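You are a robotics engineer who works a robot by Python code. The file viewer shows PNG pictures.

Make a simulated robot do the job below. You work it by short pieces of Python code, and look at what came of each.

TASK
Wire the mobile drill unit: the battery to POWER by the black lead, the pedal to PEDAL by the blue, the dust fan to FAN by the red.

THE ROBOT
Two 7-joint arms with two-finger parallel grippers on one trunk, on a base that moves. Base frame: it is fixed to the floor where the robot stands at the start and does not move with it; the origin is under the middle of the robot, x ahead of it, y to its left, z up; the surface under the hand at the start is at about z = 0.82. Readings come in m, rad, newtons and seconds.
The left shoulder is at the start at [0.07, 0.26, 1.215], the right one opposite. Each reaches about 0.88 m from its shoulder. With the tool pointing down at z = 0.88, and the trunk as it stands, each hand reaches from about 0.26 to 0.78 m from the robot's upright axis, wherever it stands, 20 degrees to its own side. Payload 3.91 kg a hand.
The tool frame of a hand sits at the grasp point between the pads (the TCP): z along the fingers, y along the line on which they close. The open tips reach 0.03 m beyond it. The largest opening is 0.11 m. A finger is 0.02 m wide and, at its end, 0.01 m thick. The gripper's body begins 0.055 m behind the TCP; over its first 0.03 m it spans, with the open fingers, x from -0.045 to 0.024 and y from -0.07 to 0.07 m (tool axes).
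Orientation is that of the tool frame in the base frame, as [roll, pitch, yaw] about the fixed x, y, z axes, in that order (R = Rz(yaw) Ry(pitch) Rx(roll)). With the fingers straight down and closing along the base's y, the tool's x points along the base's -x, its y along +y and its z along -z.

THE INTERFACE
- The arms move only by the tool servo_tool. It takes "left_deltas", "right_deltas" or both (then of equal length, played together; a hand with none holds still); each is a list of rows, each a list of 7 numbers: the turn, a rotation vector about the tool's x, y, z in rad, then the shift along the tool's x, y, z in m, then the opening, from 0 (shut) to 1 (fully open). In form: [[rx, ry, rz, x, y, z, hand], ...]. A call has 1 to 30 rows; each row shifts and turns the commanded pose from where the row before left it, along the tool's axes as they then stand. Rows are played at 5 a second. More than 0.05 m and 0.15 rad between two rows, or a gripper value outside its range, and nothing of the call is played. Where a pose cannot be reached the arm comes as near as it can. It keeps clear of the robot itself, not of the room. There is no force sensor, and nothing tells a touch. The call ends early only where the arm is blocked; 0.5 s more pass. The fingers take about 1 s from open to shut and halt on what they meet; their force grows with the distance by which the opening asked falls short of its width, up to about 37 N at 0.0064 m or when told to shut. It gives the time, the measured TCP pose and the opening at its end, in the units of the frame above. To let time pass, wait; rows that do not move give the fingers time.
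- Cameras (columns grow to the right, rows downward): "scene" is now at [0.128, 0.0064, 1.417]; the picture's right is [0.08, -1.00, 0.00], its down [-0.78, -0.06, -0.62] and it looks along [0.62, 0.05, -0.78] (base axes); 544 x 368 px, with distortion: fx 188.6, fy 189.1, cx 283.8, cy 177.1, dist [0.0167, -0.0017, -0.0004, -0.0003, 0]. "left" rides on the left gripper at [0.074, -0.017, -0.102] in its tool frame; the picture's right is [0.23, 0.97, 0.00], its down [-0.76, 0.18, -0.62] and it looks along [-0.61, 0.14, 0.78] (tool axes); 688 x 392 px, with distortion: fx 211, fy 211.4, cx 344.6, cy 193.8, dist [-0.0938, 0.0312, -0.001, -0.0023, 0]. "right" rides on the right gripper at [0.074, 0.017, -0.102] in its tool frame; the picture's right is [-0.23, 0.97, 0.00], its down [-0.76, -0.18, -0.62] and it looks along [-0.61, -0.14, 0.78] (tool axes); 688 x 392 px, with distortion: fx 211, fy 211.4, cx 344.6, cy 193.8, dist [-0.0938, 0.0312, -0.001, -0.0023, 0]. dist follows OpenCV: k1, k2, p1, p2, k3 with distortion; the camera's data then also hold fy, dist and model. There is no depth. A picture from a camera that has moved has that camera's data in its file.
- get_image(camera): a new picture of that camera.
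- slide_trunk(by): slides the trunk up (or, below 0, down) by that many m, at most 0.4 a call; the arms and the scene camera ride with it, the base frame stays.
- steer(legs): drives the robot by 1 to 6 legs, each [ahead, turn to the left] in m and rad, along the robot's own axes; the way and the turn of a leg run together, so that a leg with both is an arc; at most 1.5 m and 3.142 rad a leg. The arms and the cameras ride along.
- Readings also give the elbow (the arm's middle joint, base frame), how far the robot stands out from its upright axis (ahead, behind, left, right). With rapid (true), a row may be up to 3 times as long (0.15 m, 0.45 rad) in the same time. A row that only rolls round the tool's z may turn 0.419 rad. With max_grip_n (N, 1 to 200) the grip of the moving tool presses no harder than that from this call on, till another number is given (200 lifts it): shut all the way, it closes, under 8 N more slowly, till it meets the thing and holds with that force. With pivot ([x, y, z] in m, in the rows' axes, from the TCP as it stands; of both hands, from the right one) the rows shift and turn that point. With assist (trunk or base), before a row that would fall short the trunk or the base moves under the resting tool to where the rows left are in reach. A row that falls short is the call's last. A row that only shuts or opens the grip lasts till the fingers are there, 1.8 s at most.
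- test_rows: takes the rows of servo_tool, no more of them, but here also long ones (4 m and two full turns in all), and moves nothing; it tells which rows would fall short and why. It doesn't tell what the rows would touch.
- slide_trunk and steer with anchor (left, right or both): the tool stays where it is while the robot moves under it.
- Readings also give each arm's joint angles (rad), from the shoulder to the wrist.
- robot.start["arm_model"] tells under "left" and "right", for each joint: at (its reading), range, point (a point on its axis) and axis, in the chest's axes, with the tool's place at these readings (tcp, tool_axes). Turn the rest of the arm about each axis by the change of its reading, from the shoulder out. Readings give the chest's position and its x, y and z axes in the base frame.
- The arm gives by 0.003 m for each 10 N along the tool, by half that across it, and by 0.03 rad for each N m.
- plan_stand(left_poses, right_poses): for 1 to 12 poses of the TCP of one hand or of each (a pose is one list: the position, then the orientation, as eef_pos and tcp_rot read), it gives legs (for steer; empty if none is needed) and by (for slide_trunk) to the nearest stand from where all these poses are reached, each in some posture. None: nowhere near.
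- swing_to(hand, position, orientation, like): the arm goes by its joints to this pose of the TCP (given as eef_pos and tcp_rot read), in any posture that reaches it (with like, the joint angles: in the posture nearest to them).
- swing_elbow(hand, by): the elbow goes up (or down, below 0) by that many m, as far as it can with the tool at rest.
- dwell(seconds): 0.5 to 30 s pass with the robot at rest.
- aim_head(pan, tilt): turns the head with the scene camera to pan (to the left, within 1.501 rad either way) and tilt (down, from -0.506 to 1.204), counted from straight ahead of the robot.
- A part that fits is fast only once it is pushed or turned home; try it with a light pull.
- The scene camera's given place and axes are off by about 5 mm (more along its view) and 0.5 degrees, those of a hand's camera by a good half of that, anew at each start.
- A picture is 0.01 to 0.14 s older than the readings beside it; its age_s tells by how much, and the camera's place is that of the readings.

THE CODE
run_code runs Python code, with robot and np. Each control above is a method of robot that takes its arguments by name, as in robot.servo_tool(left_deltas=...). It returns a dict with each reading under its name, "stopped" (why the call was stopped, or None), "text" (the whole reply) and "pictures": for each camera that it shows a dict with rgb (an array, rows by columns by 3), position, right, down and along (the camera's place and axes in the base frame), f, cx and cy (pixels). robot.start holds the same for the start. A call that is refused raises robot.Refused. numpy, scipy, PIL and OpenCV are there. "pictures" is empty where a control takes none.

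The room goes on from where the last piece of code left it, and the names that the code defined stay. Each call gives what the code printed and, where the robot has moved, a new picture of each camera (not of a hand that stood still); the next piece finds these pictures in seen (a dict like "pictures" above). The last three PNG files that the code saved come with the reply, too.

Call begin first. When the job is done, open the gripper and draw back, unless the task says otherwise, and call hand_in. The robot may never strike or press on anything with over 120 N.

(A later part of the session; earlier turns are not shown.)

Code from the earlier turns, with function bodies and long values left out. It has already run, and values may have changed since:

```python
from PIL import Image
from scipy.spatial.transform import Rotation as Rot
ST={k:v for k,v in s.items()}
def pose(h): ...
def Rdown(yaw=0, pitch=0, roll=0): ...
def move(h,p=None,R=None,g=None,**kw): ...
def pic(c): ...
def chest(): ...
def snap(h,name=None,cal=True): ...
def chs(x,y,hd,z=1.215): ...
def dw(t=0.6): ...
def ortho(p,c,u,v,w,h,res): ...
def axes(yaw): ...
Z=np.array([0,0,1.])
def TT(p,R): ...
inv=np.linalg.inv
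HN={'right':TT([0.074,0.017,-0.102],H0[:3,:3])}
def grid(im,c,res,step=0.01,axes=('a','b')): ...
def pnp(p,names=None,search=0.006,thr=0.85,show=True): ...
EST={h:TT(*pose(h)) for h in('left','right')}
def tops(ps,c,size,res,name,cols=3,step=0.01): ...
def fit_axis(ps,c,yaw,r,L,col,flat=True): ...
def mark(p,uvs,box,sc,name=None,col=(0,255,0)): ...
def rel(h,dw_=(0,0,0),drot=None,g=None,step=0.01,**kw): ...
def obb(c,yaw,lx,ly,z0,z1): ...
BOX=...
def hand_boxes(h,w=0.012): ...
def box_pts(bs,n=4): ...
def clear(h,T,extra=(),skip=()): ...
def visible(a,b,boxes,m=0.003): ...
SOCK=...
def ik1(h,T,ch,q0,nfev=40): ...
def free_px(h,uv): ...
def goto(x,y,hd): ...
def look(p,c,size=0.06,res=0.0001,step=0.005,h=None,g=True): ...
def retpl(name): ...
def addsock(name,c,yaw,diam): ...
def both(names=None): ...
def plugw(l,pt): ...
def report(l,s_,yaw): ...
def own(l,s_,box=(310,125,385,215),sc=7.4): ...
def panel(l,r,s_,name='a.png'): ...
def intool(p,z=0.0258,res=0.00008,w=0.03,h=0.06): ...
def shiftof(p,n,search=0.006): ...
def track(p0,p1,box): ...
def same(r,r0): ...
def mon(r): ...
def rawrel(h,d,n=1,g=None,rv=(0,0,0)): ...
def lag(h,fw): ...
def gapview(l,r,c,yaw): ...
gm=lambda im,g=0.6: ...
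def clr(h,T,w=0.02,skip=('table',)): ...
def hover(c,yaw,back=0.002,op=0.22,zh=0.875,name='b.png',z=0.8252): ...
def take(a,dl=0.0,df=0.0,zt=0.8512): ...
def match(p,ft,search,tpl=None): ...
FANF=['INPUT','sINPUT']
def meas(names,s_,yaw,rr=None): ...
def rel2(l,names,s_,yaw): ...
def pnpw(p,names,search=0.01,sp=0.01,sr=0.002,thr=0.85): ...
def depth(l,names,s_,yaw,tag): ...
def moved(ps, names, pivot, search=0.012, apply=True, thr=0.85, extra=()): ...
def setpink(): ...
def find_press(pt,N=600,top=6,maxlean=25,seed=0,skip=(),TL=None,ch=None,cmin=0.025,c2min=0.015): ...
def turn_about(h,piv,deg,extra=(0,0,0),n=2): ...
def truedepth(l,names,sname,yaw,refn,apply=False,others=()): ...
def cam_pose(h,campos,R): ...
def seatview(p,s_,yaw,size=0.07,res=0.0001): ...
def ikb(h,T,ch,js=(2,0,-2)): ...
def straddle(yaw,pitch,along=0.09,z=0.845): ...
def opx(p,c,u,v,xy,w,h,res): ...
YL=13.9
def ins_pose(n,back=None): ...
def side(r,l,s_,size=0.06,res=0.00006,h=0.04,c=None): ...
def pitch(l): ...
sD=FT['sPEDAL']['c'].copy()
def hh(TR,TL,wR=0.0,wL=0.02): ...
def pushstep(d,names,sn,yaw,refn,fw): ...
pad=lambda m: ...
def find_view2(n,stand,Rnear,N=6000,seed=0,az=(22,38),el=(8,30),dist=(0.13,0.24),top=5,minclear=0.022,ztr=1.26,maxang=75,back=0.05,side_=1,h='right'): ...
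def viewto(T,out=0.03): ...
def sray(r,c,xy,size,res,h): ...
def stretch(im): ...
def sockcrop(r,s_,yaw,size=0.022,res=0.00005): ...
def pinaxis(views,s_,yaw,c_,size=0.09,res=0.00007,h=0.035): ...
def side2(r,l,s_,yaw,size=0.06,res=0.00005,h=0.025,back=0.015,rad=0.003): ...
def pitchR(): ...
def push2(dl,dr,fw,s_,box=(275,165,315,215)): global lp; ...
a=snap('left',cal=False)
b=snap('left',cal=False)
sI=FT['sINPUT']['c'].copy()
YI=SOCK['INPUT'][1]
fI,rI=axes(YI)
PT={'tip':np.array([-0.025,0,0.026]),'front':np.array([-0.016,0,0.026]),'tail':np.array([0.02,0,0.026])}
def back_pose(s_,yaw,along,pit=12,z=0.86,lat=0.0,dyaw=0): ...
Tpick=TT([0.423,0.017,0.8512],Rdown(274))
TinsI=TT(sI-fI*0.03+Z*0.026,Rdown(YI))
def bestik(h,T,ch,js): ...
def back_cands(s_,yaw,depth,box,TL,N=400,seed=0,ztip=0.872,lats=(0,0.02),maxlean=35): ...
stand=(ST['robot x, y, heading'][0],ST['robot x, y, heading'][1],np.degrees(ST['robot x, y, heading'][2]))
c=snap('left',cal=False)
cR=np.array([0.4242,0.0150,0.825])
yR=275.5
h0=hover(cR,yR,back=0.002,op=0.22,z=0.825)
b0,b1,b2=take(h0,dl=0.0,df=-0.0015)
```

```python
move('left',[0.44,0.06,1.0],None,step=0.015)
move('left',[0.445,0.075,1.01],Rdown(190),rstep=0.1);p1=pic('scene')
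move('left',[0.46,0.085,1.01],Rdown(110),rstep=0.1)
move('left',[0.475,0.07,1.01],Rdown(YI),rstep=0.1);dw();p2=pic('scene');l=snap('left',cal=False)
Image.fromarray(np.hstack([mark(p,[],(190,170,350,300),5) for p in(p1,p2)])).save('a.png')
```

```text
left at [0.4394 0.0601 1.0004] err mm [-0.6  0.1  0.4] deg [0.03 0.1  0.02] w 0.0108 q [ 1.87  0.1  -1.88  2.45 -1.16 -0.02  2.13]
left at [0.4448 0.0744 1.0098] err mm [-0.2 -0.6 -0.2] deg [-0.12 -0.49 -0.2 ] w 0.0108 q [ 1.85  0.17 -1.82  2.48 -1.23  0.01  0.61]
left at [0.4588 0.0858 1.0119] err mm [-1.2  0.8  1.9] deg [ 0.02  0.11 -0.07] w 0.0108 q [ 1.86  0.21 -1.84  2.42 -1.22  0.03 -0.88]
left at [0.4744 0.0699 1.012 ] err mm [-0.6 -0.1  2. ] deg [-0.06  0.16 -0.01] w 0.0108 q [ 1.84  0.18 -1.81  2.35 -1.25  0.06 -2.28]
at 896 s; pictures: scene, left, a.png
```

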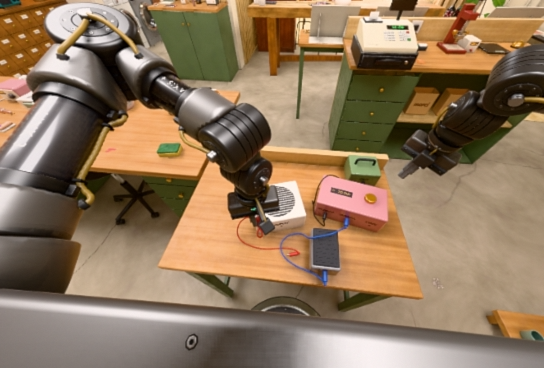

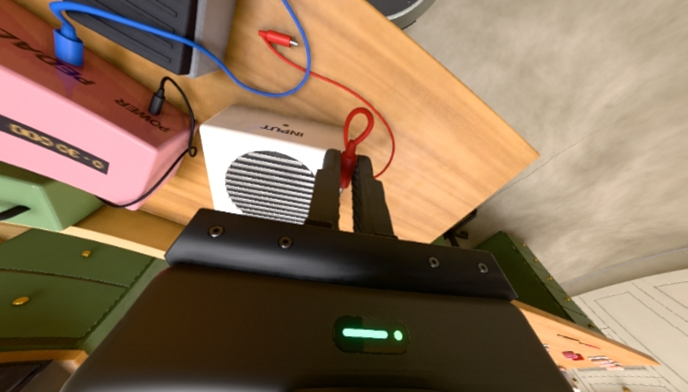

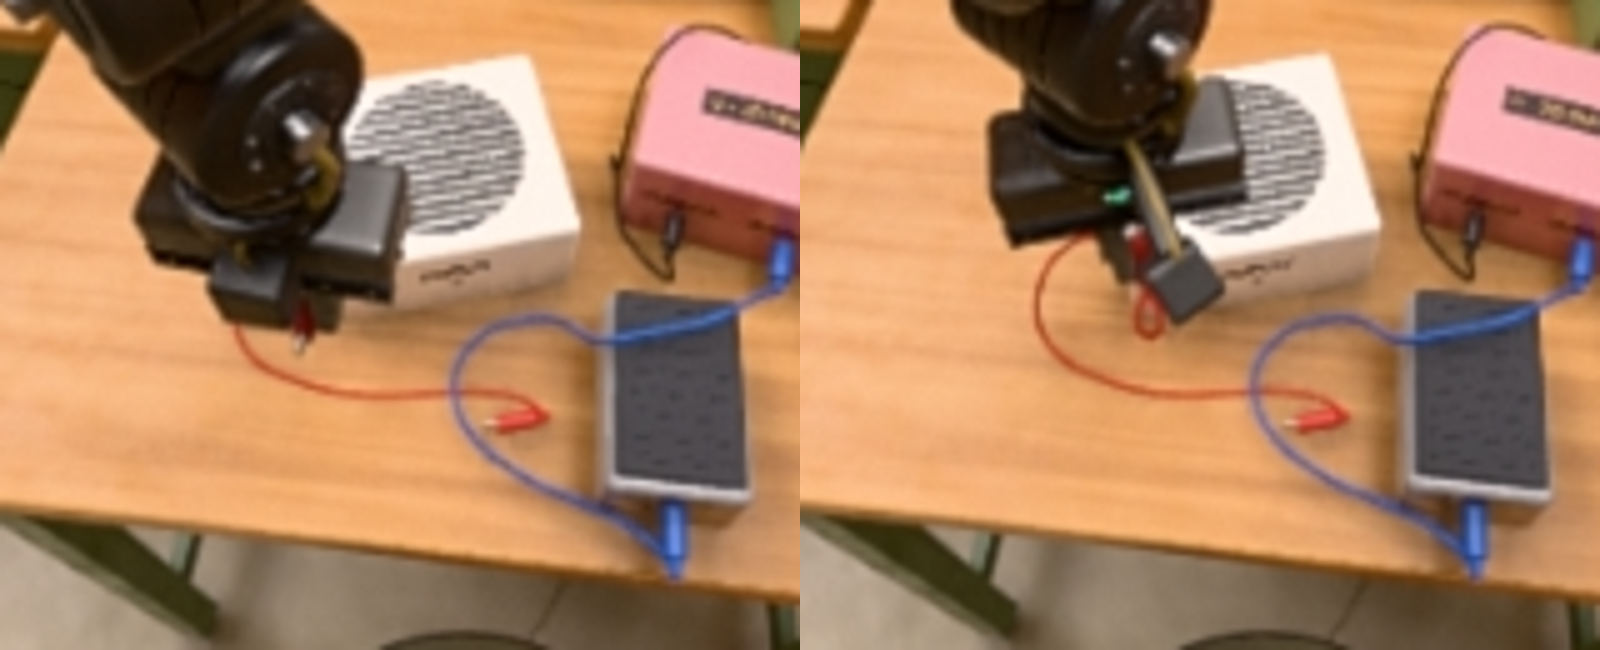

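```python
pre=sI-fI*0.042+Z*0.026
move('left',pre+Z*0.07,Rdown(YI),step=0.015);dw();l1=snap('left',cal=False);pnp(l1,FANF,0.004)
move('left',pre,None,step=0.012);dw();l=snap('left',cal=False);pnp(l,None,0.004);report(l,sI,YI)
Image.fromarray(own(l,sI,(290,110,410,235),6)).save('a.png')
hiI=find_view2('INPUT',stand,Rdown(120,0,-30),az=(15,45),el=(34,47),maxang=90,back=0.035,dist=(0.13,0.26))
loI=find_view2('INPUT',stand,Rdown(120,0,-30),az=(15,50),el=(8,24),maxang=110,back=0.035,dist=(0.13,0.3))
```

```text
left at [0.5025 0.0057 0.955 ] err mm [-0.4  0.1 -0.5] deg [ 0.12 -0.13  0.1 ] w 0.0108 q [ 1.72 -0.02 -1.89  2.1  -1.23 -0.03 -2.33]
no features
left at [0.5021 0.0048 0.8866] err mm [-0.8 -0.8  1.1] deg [ 0.18 -0.03  0.07] w 0.0108 q [ 1.57 -0.04 -1.99  2.   -1.19 -0.18 -2.42]
no features
tip rel socket mm: fwd -17.39 right 0.70 up 1.59 | tool yaw err 0.09 pitch 0.20
0 candidates
d 0.265 az 28 el 24 clear 0.027 [395.  73.] p [ 0.5922 -0.093   0.9634] z [ 0.07  0.8  -0.59] x [-0.19 -0.57 -0.8 ] m 0.23 [ 0.87  0.86 -1.21  2.28 -0.69 -0.37  1.4 ]
d 0.267 az 23 el 24 clear 0.025 [117. 103.] p [ 0.493  -0.1196  0.9966] z [-0.8   0.5  -0.32] x [ 0.11 -0.41 -0.9 ] m 0.51 [ 1.18  0.74 -1.54  2.   -0.83  0.73  0.94]
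d 0.284 az 17 el 21 clear 0.023 [469. 112.] p [ 0.6192 -0.1033  0.9758] z [ 0.32  0.83 -0.45] x [ 0.46 -0.55 -0.69] m 0.19 [ 0.6   0.89 -1.03  2.32 -0.42 -0.56  0.45]
d 0.285 az 24 el 23 clear 0.034 [164.  43.] p [ 0.5048 -0.1313  1.0059] z [-0.67  0.66 -0.33] x [ 0.19 -0.28 -0.94] m 0.40 [ 1.05  0.88 -1.37  2.11 -0.77  0.59  0.84]
d 0.286 az 31 el 23 clear 0.025 [145.  62.] p [ 0.4754 -0.1299  1.0011] z [-0.63  0.68 -0.37] x [ 0.18 -0.33 -0.93] m 0.28 [ 0.98  0.9  -1.33  2.23 -0.76  0.44  0.92]
40 candidates
at 901 s; pictures: scene, left, a.png
```

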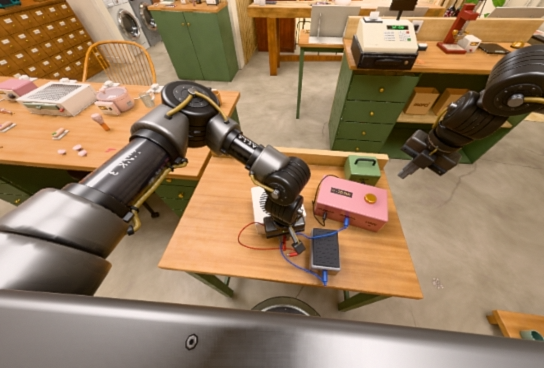

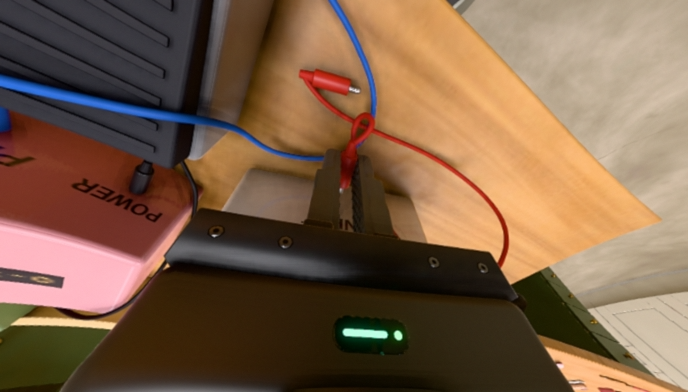

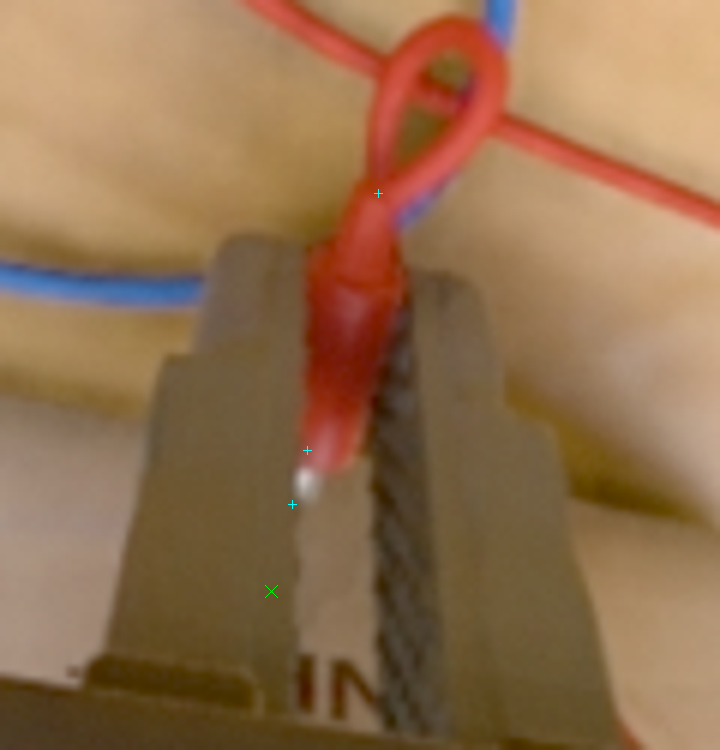

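```python
def find_view3(n,stand,N=9000,seed=0,az=(22,38),el=(8,30),dist=(0.13,0.24),top=6,minclear=0.024,ztr=1.26,back=0.03,h='right',extra=()):
    rng=np.random.default_rng(seed);s_,yw=SOCK[n];s_=np.array(s_);f_,r_=axes(yw)
    ob=[(ins_pose(n,b)@T,hh_) for T,hh_ in hand_boxes('left') for b in(0.045,-PT['front'][0])]+list(extra)
    cand=[];Hh=HN[h];Hi=inv(Hh)
    for i in range(N):
        a=np.radians(rng.uniform(*az));e=np.radians(rng.uniform(*el));d=rng.uniform(*dist)
        v=np.cos(e)*(r_*np.cos(a)-f_*np.sin(a))+Z*np.sin(e);cp=s_+v*d
        uv=(rng.uniform(100,590),rng.uniform(35,190))
        if not free_px(h,uv): continue
        if not visible(cp,s_-f_*0.004,list(BOX.values())+ob[4::2]): continue
        dc=np.array([(uv[0]-344.6)/211,(uv[1]-193.8)/211,1]);dc/=np.linalg.norm(dc)
        R0=Rot.align_vectors([-v],[dc])[0]
        for k in range(3):
            R=(Rot.from_rotvec(-v*rng.uniform(-np.pi,np.pi))*R0).as_matrix()
            T=TT(cp,R)@Hi
            if T[2,2]>-0.05: continue
            w=R.T@(s_-f_*back-cp);u2=(344.6+211*w[0]/w[2],193.8+211*w[1]/w[2])
            if not(20<u2[0]<668 and 12<u2[1]): continue
            c=clear(h,T,ob)
            if c>minclear: cand.append((d,d,np.degrees(a),np.degrees(e),c,uv,T))
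    cand.sort(key=lambda z:z[0]);out=[];ch=chs(*stand,z=ztr)
    for c in cand[:40]:
        m,q=max((ik1(h,c[-1],ch,[1.0,0.9,-1.5,2.0,-0.6,0.1,j],25) for j in(1.3,-1.3)),key=lambda z:z[0])
        if m>0.15:
            out.append(c[-1]);T=c[-1]
            print('d %.3f az %.0f el %.0f clear %.3f'%c[1:5],np.round(c[5]),'p',T[:3,3],'z',np.round(T[:3,2],2),'x',np.round(T[:3,0],2),'m %.2f'%m,np.round(q,2))
            if len(out)>=top:break
    print(len(cand),'candidates');return out
cab=obb(np.array([0.54,-0.11,0]),YL,0.05,0.15,0.86,0.915)
loI=find_view3('INPUT',stand,az=(14,40),el=(14,27),dist=(0.2,0.3),extra=[cab])
hiI=find_view3('INPUT',stand,az=(14,45),el=(35,50),dist=(0.2,0.32),extra=[cab])
```

```text
d 0.268 az 15 el 26 clear 0.026 [567. 107.] p [ 0.6619 -0.0872  0.977 ] z [ 0.49  0.65 -0.58] x [ 0.15 -0.72 -0.68] m 0.22 [ 0.89  0.76 -1.21  2.29 -0.67 -0.92  1.05]
d 0.269 az 17 el 23 clear 0.027 [496.  52.] p [ 0.6144 -0.0892  0.9983] z [ 0.3   0.89 -0.34] x [ 0.44 -0.44 -0.78] m 0.19 [ 0.54  0.87 -0.99  2.33 -0.32 -0.48  0.45]
d 0.270 az 15 el 26 clear 0.025 [570.  86.] p [ 0.6439 -0.0852  1.0017] z [ 0.5   0.77 -0.39] x [ 0.38 -0.6  -0.71] m 0.17 [ 0.63  0.81 -1.11  2.35 -0.19 -0.81  0.39]
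d 0.270 az 15 el 27 clear 0.027 [558.  70.] p [ 0.6454 -0.0853  0.999 ] z [ 0.46  0.77 -0.44] x [ 0.29 -0.6  -0.75] m 0.18 [ 0.8   0.84 -1.24  2.34 -0.28 -0.79  0.65]
d 0.277 az 18 el 24 clear 0.025 [141. 168.] p [ 0.5088 -0.1301  0.9884] z [-0.88  0.32 -0.34] x [ 0.1  -0.58 -0.81] m 0.56 [ 1.36  0.63 -1.76  1.86 -0.91  0.92  0.96]
d 0.278 az 17 el 26 clear 0.038 [504.  40.] p [ 0.6267 -0.0925  1.0054] z [ 0.32  0.85 -0.42] x [ 0.29 -0.51 -0.81] m 0.17 [ 0.67  0.87 -1.01  2.34 -0.48 -0.57  0.75]
58 candidates
d 0.277 az 18 el 40 clear 0.034 [458.  54.] p [ 0.641  -0.0742  0.9915] z [ 0.14  0.53 -0.84] x [-0.32 -0.77 -0.55] m 0.33 [ 1.46  0.63 -1.58  2.18 -1.02 -0.38  2.06]
d 0.284 az 15 el 38 clear 0.031 [545.  66.] p [ 0.6721 -0.0984  0.978 ] z [ 0.27  0.37 -0.89] x [-0.4  -0.8  -0.45] m 0.37 [ 1.65  0.54 -1.85  2.15 -1.02 -0.44  2.26]
d 0.286 az 16 el 39 clear 0.040 [481.  56.] p [ 0.6564 -0.0865  0.9868] z [ 0.15  0.49 -0.86] x [-0.38 -0.78 -0.5 ] m 0.37 [ 1.55  0.63 -1.72  2.15 -0.96 -0.33  2.1 ]
d 0.286 az 16 el 39 clear 0.041 [481.  56.] p [ 0.6541 -0.0826  0.9922] z [ 0.17  0.51 -0.84] x [-0.3  -0.79 -0.54] m 0.34 [ 1.49  0.64 -1.63  2.17 -1.01 -0.38  2.03]
d 0.289 az 14 el 37 clear 0.026 [408.  38.] p [ 0.5118 -0.141   0.968 ] z [-0.33  0.85 -0.41] x [0.69 0.51 0.52] m 0.24 [ 0.69  1.01 -1.13  2.27 -0.66  0.17 -1.31]
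d 0.291 az 15 el 36 clear 0.030 [313.  58.] p [ 0.638  -0.0843  0.9833] z [-0.35  0.8  -0.49] x [-0.83 -0.51 -0.23] m 0.65 [ 1.07  0.78 -1.26  1.85 -0.82  0.36  2.19]
159 candidates
at 901 s; pictures: none, as the robot has not moved
```

```python
lo2=find_view2('INPUT',stand,Rdown(120,0,-30),az=(15,50),el=(8,24),maxang=110,back=0.035,dist=(0.13,0.3),top=1)
TloI=lo2[0].copy();ThiI=hiI[0].copy();print(clear('right',TloI,[cab]))
def viewto2(T,r_,out=0.04,upz=0.04):
    move('right',pose('right')[0]+r_*out+Z*upz,None,quiet=True);move('right',T[:3,3]+r_*out+Z*upz,T[:3,:3],quiet=True,rstep=0.14);move('right',T[:3,3],None,step=0.015);dw()
    return snap('right',cal=False)
move('right',[0.68,-0.26,1.08],TloI[:3,:3],rstep=0.14)
move('right',TloI[:3,3]+rI*0.06+Z*0.05,None)
move('right',TloI[:3,3],None,step=0.015);dw();rA=snap('right',cal=False);pnp(rA,FANF,0.004);l=snap('left',cal=False)
Image.fromarray(np.vstack([side2(rA,l,sI,YI,size=0.07,res=0.00007,h=0.03,back=0.015,rad=0.0025),gm(look(rA,sI-fI*0.02,0.2,0.0002,h=0.12,g=False),0.7)])).save('a.png')
```

```text
d 0.265 az 28 el 24 clear 0.027 [395.  73.] p [ 0.5922 -0.093   0.9634] z [ 0.07  0.8  -0.59] x [-0.19 -0.57 -0.8 ] m 0.23 [ 0.87  0.86 -1.21  2.28 -0.69 -0.37  1.4 ]
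40 candidates
0.03133090756027466
right at [ 0.6794 -0.2595  1.0816] err mm [-0.6  0.5  1.6] deg [-0.22  0.11  0.04] w 0.0 q [ 1.6   1.32 -1.68  2.15 -0.61  0.29  1.44]
right at [ 0.6252 -0.1411  1.0115] err mm [ 1.7  3.  -1.9] deg [-0.33  0.09  0.1 ] w 0.0 q [ 1.44  1.03 -1.78  2.29 -0.42 -0.17  1.5 ]
right at [ 0.5935 -0.0918  0.9625] err mm [ 1.3  1.2 -0.9] deg [-0.23  0.07  0.07] w 0.0 q [ 1.27  0.87 -1.79  2.27 -0.33 -0.36  1.43]
pnp [('INPUT', 0.87), ('sINPUT', 0.98)] shift mm [-0.04  0.22  0.5 ] mrad [-0.2  0.1  0.1] rms 0.01
at 907 s; pictures: scene, right, a.png
```

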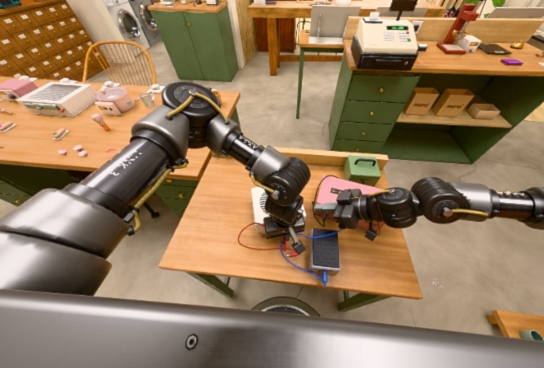

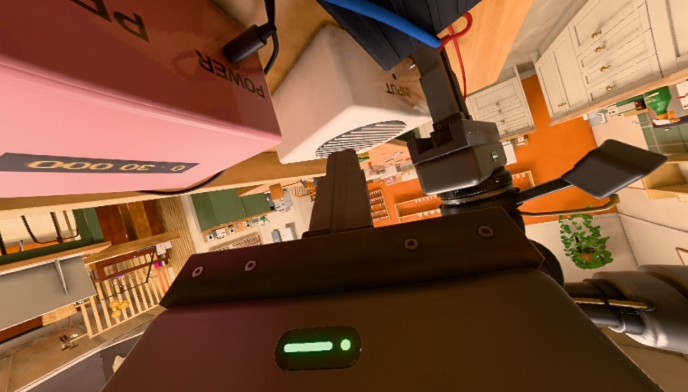

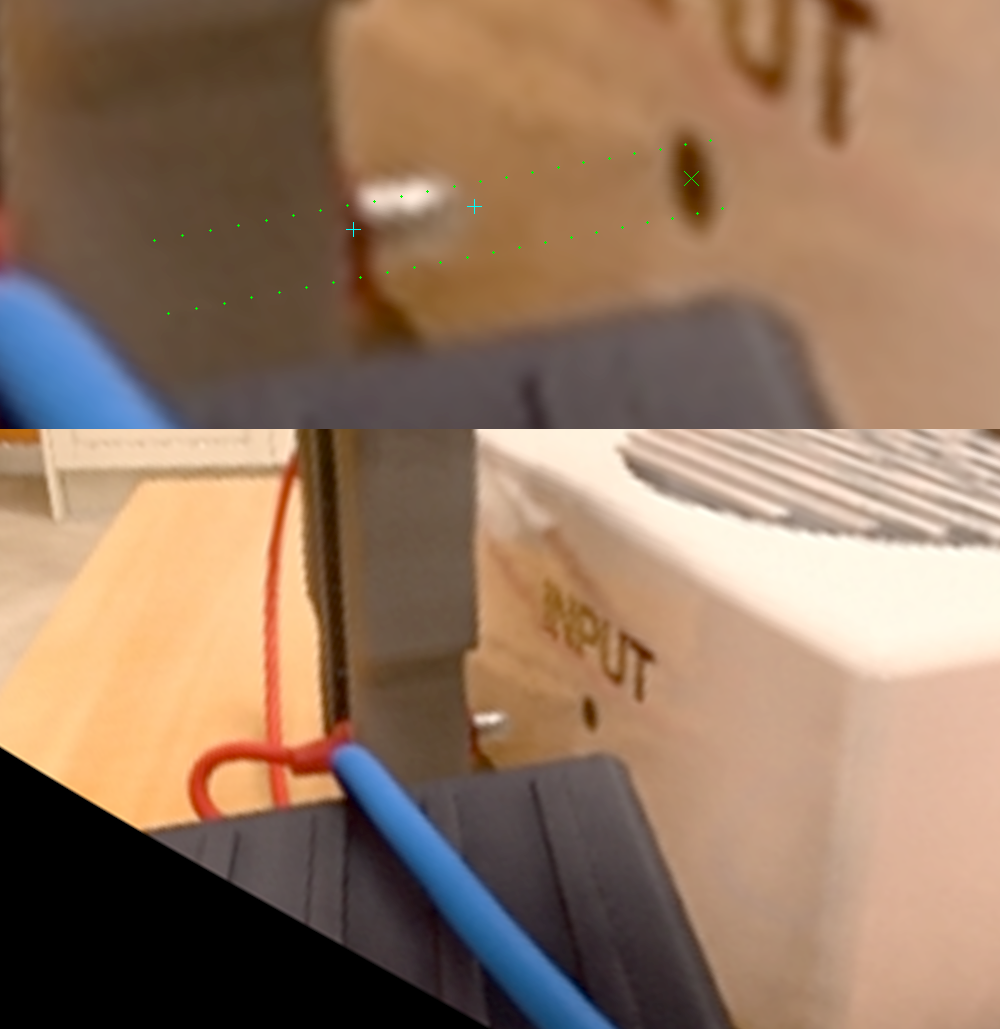

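```python
rB=viewto2(ThiI,rI,0.02,0.03);pnp(rB,FANF,0.004);l=snap('left',cal=False)
cI=sI+Z*0.016
ims=[stretch(ortho(p,cI,rI,-Z,0.06,0.024,0.00006)) for p in(l,b)]
ims=[grid(np.ascontiguousarray(i),0,0.00006,0.005) for i in ims]
Image.fromarray(np.vstack([side2(rB,l,sI,YI,size=0.07,res=0.00007,h=0.03,back=0.015,rad=0.0025)]+ims)).save('a.png')
```

```text
right at [ 0.6398 -0.074   0.9912] err mm [-1.2  0.2 -0.3] deg [ 0.21 -0.07  0.15] w 0.0 q [ 1.62  0.6  -1.85  2.18 -0.8  -0.37  2.07]
pnp [('INPUT', 0.89), ('sINPUT', 0.96)] shift mm [0.38 0.28 0.24] mrad [-0.2 -0.1  0. ] rms 0.01
at 911 s; pictures: scene, right, a.png
```

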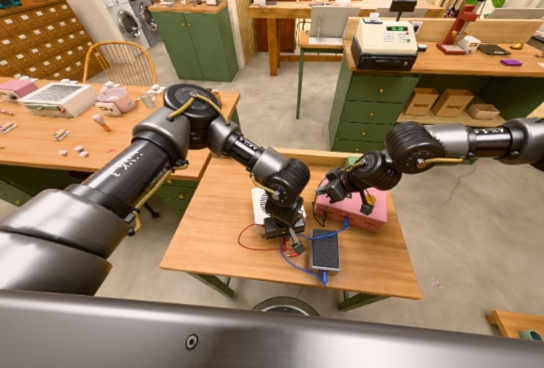

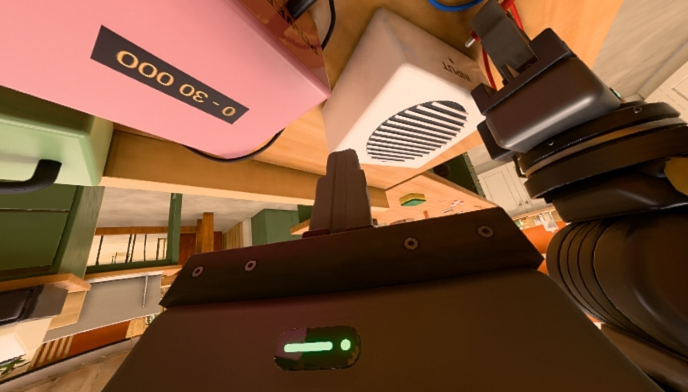

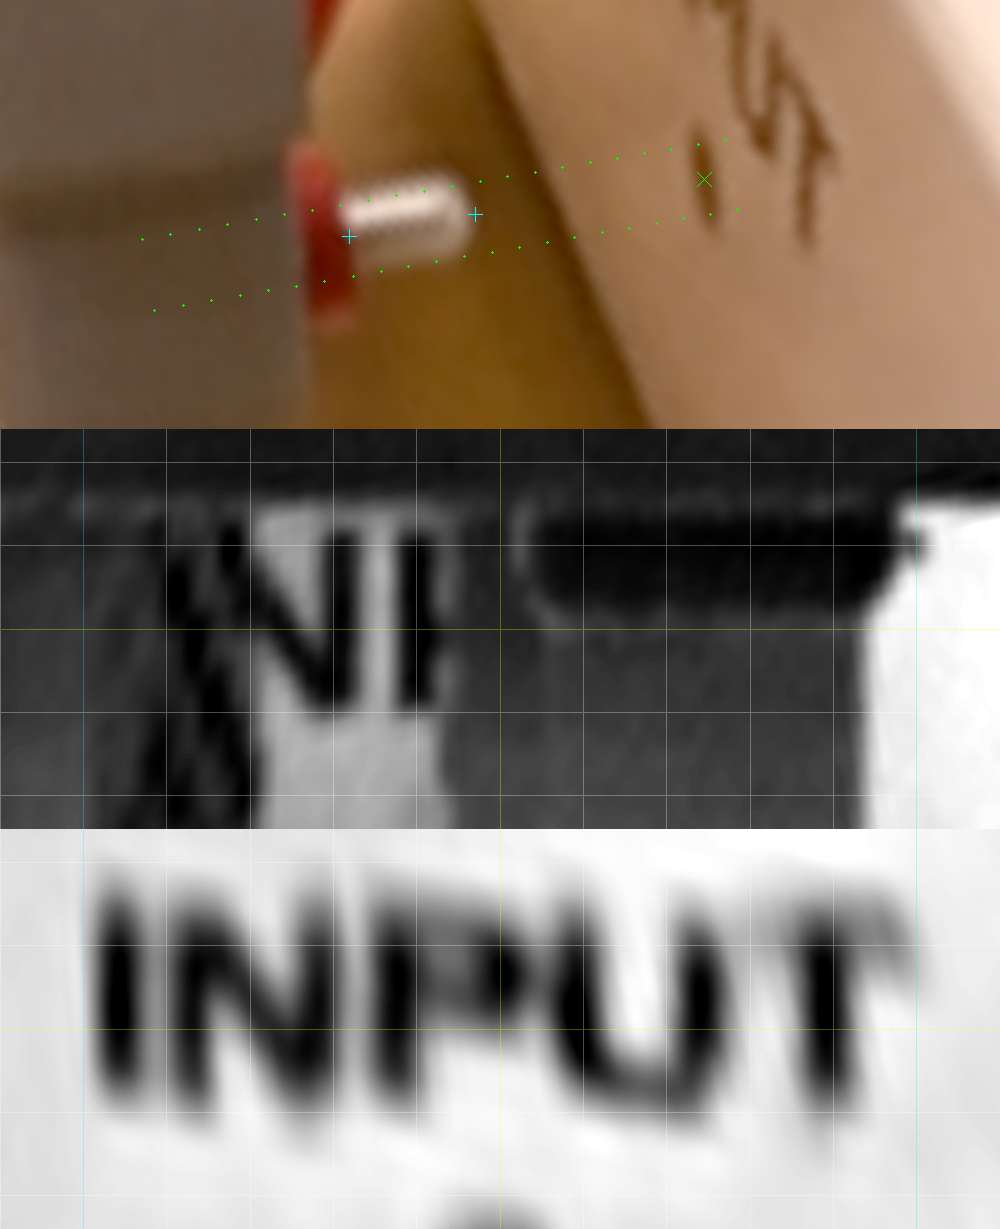

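```python
rawrel('left',rI*0.0003-Z*0.0009+fI*0.0135,3);dw()
l=snap('left',cal=False);r=same(snap('right',cal=False),rB);report(l,sI,YI)
def facecmp(l,ref,c,r_,w=0.06,h=0.024):
    return [grid(np.ascontiguousarray(stretch(ortho(p,c,r_,-Z,w,h,0.00006))),0,0.00006,0.005) for p in(l,ref)]
Image.fromarray(np.vstack([side2(r,l,sI,YI,size=0.05,res=0.00005,h=0.022,back=0.008,rad=0.00275)]+facecmp(l,b,cI,rI))).save('a.png')
```

```text
tip rel socket mm: fwd -4.10 right -0.13 up 1.20 | tool yaw err 0.13 pitch 0.13
at 912 s; pictures: scene, left, a.png
```

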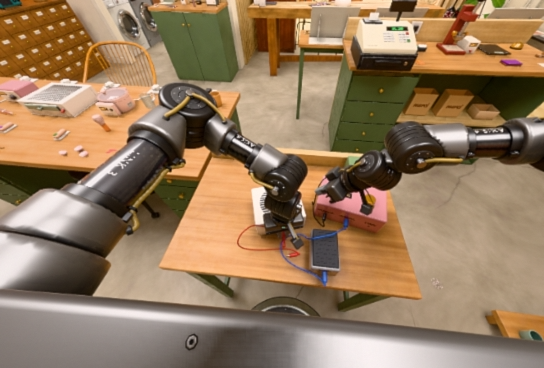

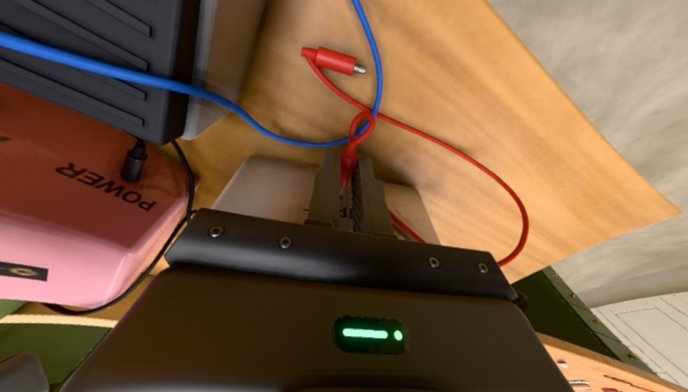

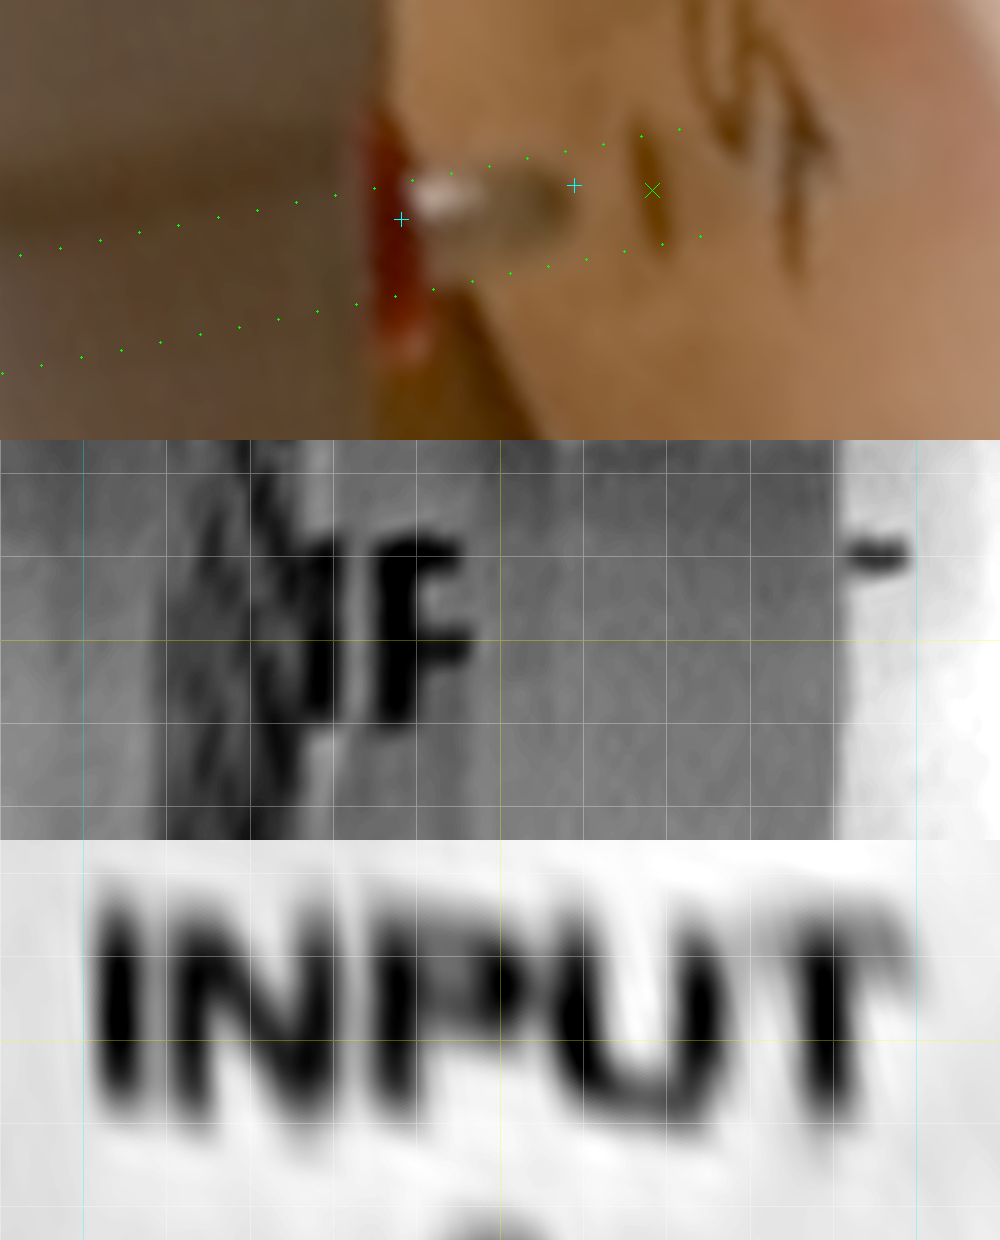

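```python
ims=[]
for i,d in enumerate((0.004,0.0025,0.002)):
    rawrel('left',fI*d+((rI*0.0002-Z*0.0001) if i==0 else 0));dw(0.5)
    l=snap('left',cal=False);r=same(snap('right',cal=False),rB);report(l,sI,YI)
    print('pitch',round(pitch(l),2),'lag',lag('left',fI),'fan',track(rB,r,(375,105,455,160)))
    ims.append(side2(r,l,sI,YI,size=0.05,res=0.00005,h=0.018,back=0.008,rad=0.00275))
Image.fromarray(np.vstack(ims)).save('a.png')
```

```text
tip rel socket mm: fwd -0.30 right 0.18 up 0.31 | tool yaw err 0.08 pitch 0.26
pitch 0.26 lag 0.2 fan (-0.23, -0.09, 0.97)
tip rel socket mm: fwd 1.40 right 0.85 up 0.66 | tool yaw err 0.10 pitch 0.09
pitch 0.09 lag 1.1 fan (-0.59, -0.1, 0.96)
tip rel socket mm: fwd 3.02 right 0.26 up 0.07 | tool yaw err 0.02 pitch 0.01
pitch 0.01 lag 1.7 fan (-0.83, -0.06, 0.94)
at 915 s; pictures: scene, left, a.png
```

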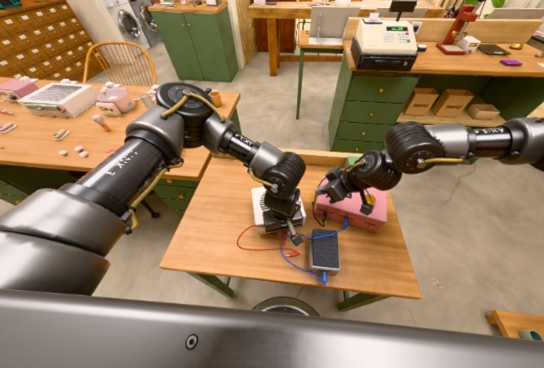

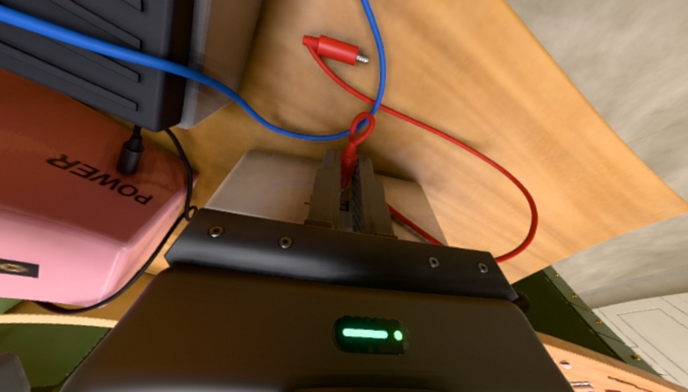

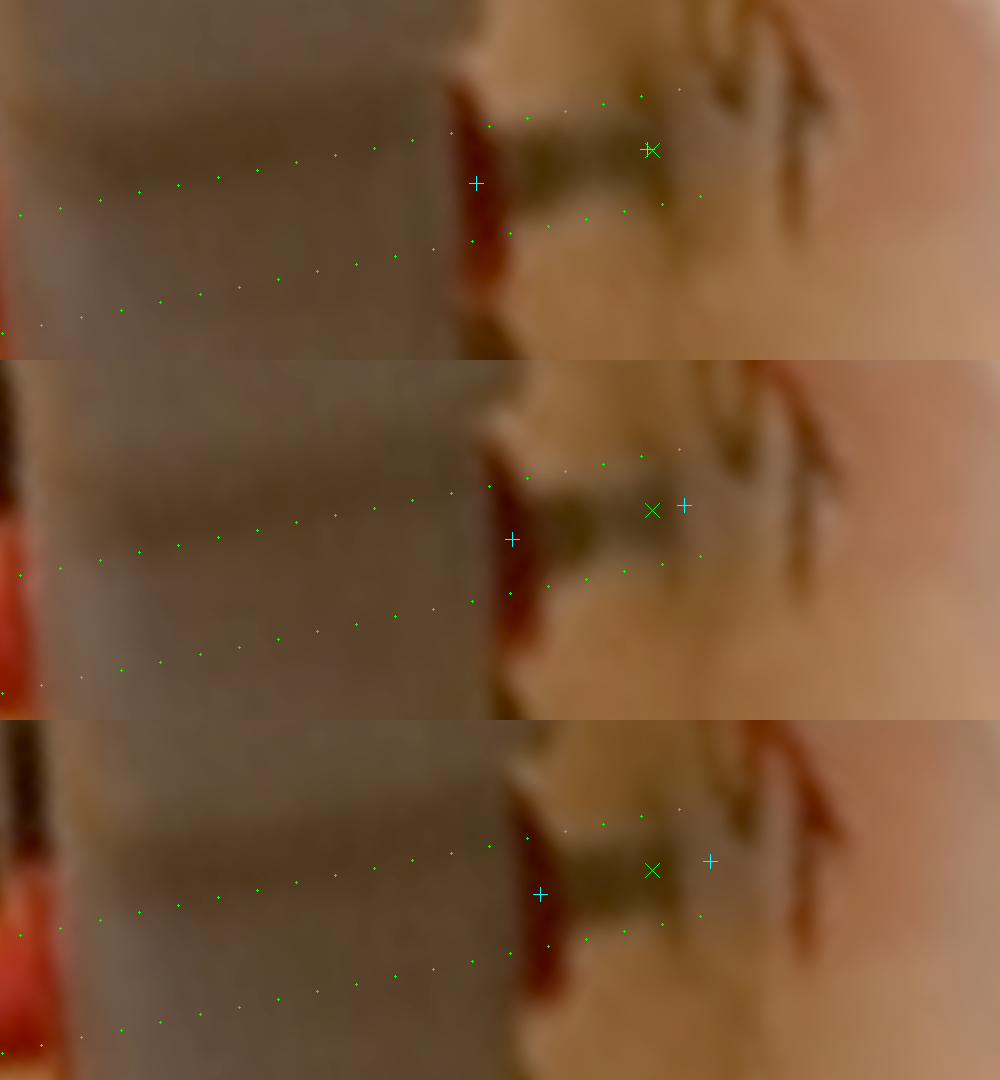

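```python
cb=back_cands(sI,YI,0.147,'fan',TT(sI-fI*0.012+Z*0.026,Rdown(YI)),N=1500,seed=3,lats=(-0.003,0.008),ztip=0.868);print(len(cb))
rs=[]
for T in cb:
    yw=np.degrees(np.arctan2(-T[1,0],-T[0,0]))%360
    m,q=ik1('right',T,chest(),[1.6,0.0,-2,1.1,-1.1,0.3,np.clip(np.radians(160-yw),-2.8,2.8)],25);rs.append((m,yw,q,T))
rs.sort(key=lambda z:-min(z[0],0.3)+0.1*np.arccos(-z[3][2,2]))
for m,yw,q,T in rs[:6]: print(round(m,2),round(yw),np.round(T[:3,2],2),'lean f/r',round(np.degrees(np.arcsin(-T[:3,2]@fI))),round(np.degrees(np.arcsin(-T[:3,2]@rI))),np.round(q,2),clr('right',T,0.0),round(hh(T,EST['left']),3))
```

```text
114
0.31 210 [-0.26  0.29 -0.92] lean f/r 4 22 [ 1.47 -0.09 -1.91  0.97 -0.99  0.41 -0.65] {'fan': 0.0} 0.075
0.31 216 [-0.26  0.29 -0.92] lean f/r 4 22 [ 1.47 -0.09 -1.91  0.97 -0.99  0.42 -0.75] {'fan': 0.0} 0.072
0.31 215 [-0.33  0.33 -0.89] lean f/r 6 27 [ 1.46 -0.09 -1.92  0.91 -0.96  0.52 -0.77] {'fan': 0.0} 0.079
0.34 216 [-0.3   0.36 -0.88] lean f/r 4 27 [ 1.44 -0.06 -1.87  0.97 -0.96  0.44 -0.8 ] {'fan': 0.0} 0.072
0.36 215 [-0.31  0.36 -0.88] lean f/r 5 28 [ 1.44 -0.05 -1.87  0.97 -0.95  0.46 -0.78] {'fan': 0.0} 0.075
0.31 213 [-0.34  0.34 -0.88] lean f/r 7 28 [ 1.45 -0.09 -1.92  0.9  -0.95  0.55 -0.72] {'fan': 0.0} 0.081
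at 915 s; pictures: none, as the robot has not moved
```

```python
TbI=rs[0][3].copy();Rb=TbI[:3,:3];pb=TbI[:3,3]
move('right',pose('right')[0]+rI*0.03+fI*0.03+Z*0.06,None)
move('right',[0.73,-0.03,1.05],Rb,rstep=0.14)
move('right',pb+fI*0.012+Z*0.10,None)
dw(0.5);v4=snap('right',cal=False)
move('right',pb+fI*0.011+Z*0.045,None,step=0.015);dw(0.5);v5=snap('right',cal=False)
ims=[grid(ortho(v5,np.r_[(sI+fI*0.147)[:2],z],rI,-fI,0.12,0.12,0.0002),0,0.0002,0.01) for z in(0.90,0.8195)];Image.fromarray(np.hstack(ims)).save('a.png')
```

```text
right at [ 0.6784 -0.0852  1.0527] err mm [-1.5 -0.3 -0.2] deg [ 0.18 -0.12 -0.15] w 0.0 q [ 1.75  0.65 -1.78  2.11 -0.87 -0.16  2.06]
right at [ 0.7298 -0.031   1.0508] err mm [-0.2 -1.   0.8] deg [ 0.04 -0.   -0.06] w 0.0 q [ 1.93  0.23 -2.17  1.44 -0.75  0.68 -0.43]
right at [0.6938 0.101  0.9983] err mm [-0.5 -0.9  2.6] deg [-0.02 -0.03 -0.27] w 0.0 q [ 1.78 -0.1  -2.16  1.15 -0.7   0.67 -0.31]
right at [0.6943 0.1014 0.9407] err mm [ 0.8 -0.   0. ] deg [ 0.    0.06 -0.02] w 0.0 q [ 1.68 -0.12 -2.2   1.09 -0.67  0.62 -0.35]
at 924 s; pictures: scene, right, a.png
```

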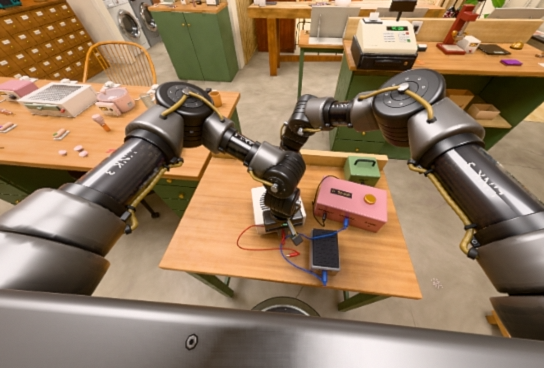

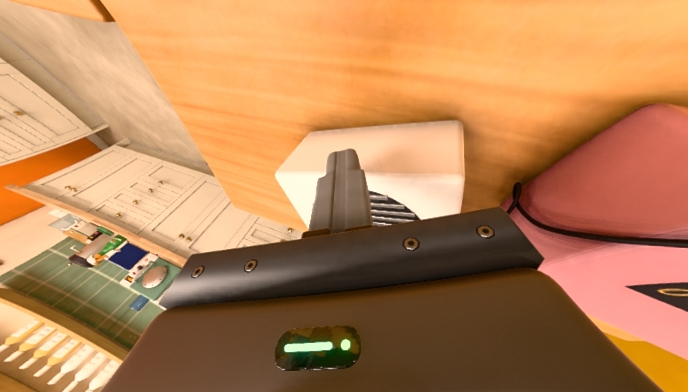

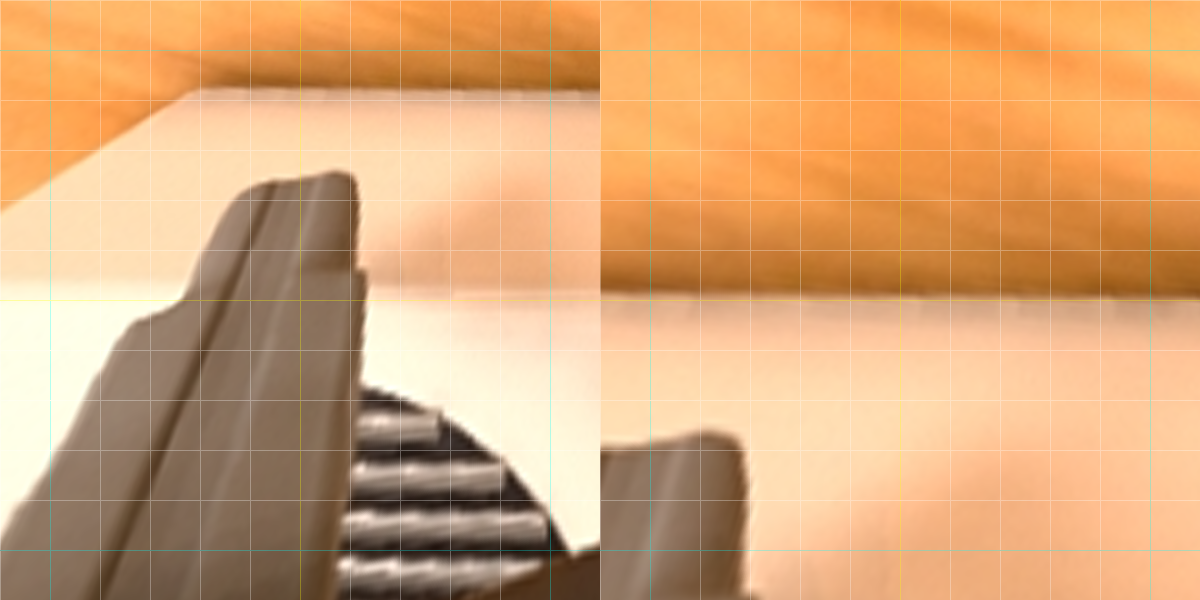

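```python
tipb=pb+Rb[:,2]*0.03;Rb2=Rot.from_rotvec(-rI*np.radians(4)).as_matrix()@Rb;pb2=tipb-Rb2[:,2]*0.03
move('right',pb2+fI*0.011,Rb2,step=0.012);dw(0.5)
l0=snap('left',cal=False)
rawrel('right',-fI*0.008,3);dw(0.5);l1=snap('left',cal=False);lp=l1
fbox=(215,140,305,205)
print(track(l0,l1,fbox),lag('right',-fI))
l=push2(0,0,fI,sI,fbox)
for i in range(3): l=push2(0.002,0.0012,fI,sI,fbox)
Image.fromarray(np.hstack([own(p,sI,(290,125,400,235),6) for p in(l1,l)])).save('a.png')
```

```text
right at [0.6974 0.1022 0.8951] err mm [ 2.3 -0.2 -0.4] deg [-0.02 -0.02  0.25] w 0.0 q [ 1.57 -0.2  -2.29  0.89 -0.66  0.75 -0.4 ]
(0.08, -0.01, 1.0) 0.7
L along 3.7 lag 0.9 pitch 0.01 | R along 165.7 lag 0.7 pitch 8.94 (-0.01, -0.01, 1.0)
L along 4.8 lag 1.3 pitch -0.09 | R along 164.3 lag 0.5 pitch 8.54 (0.19, -0.25, 1.0)
L along 5.8 lag 2.3 pitch -0.36 | R along 164.1 lag 1.5 pitch 8.42 (0.05, -0.67, 0.99)
L along 6.7 lag 3.7 pitch -0.52 | R along 165.3 lag 3.8 pitch 8.08 (-0.2, -0.74, 1.0)
at 933 s; pictures: scene, right, left, a.png
```

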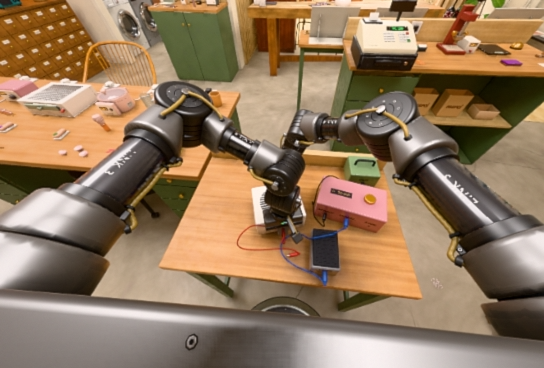

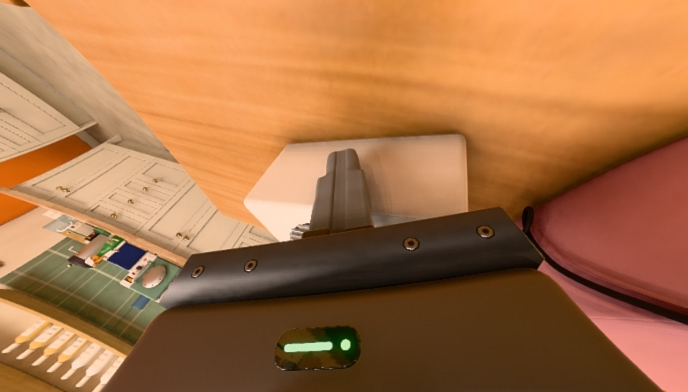

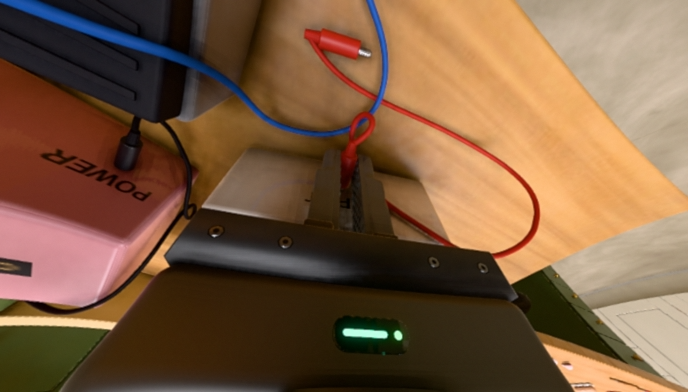

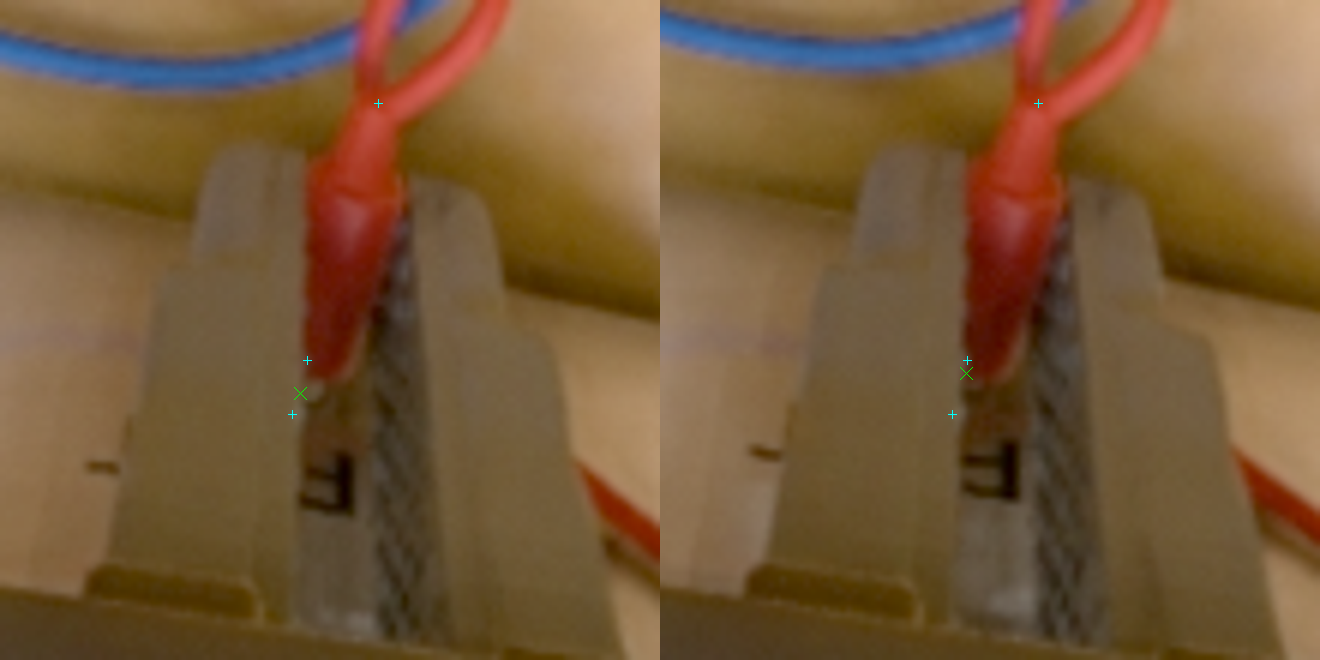

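```python
ims=[]
for i in range(4):
    l=push2(0.0018,0.0014,fI,sI,fbox);ims.append(own(l,sI,(300,130,380,225),5.5))
Image.fromarray(np.hstack(ims)).save('a.png')
```

```text
L along 9.3 lag 2.6 pitch -0.32 | R along 165.6 lag 5.5 pitch 8.08 (-0.24, -2.64, 0.99)
L along 10.0 lag 4.0 pitch -0.55 | R along 163.2 lag 4.5 pitch 7.91 (-0.42, -2.19, 0.99)
L along 9.2 lag 5.6 pitch -0.90 | R along 163.1 lag 5.9 pitch 7.79 (0.13, -0.01, 1.0)
L along 9.7 lag 7.4 pitch -1.09 | R along 163.6 lag 7.8 pitch 7.22 (0.16, 0.0, 1.0)
at 938 s; pictures: scene, a.png
```

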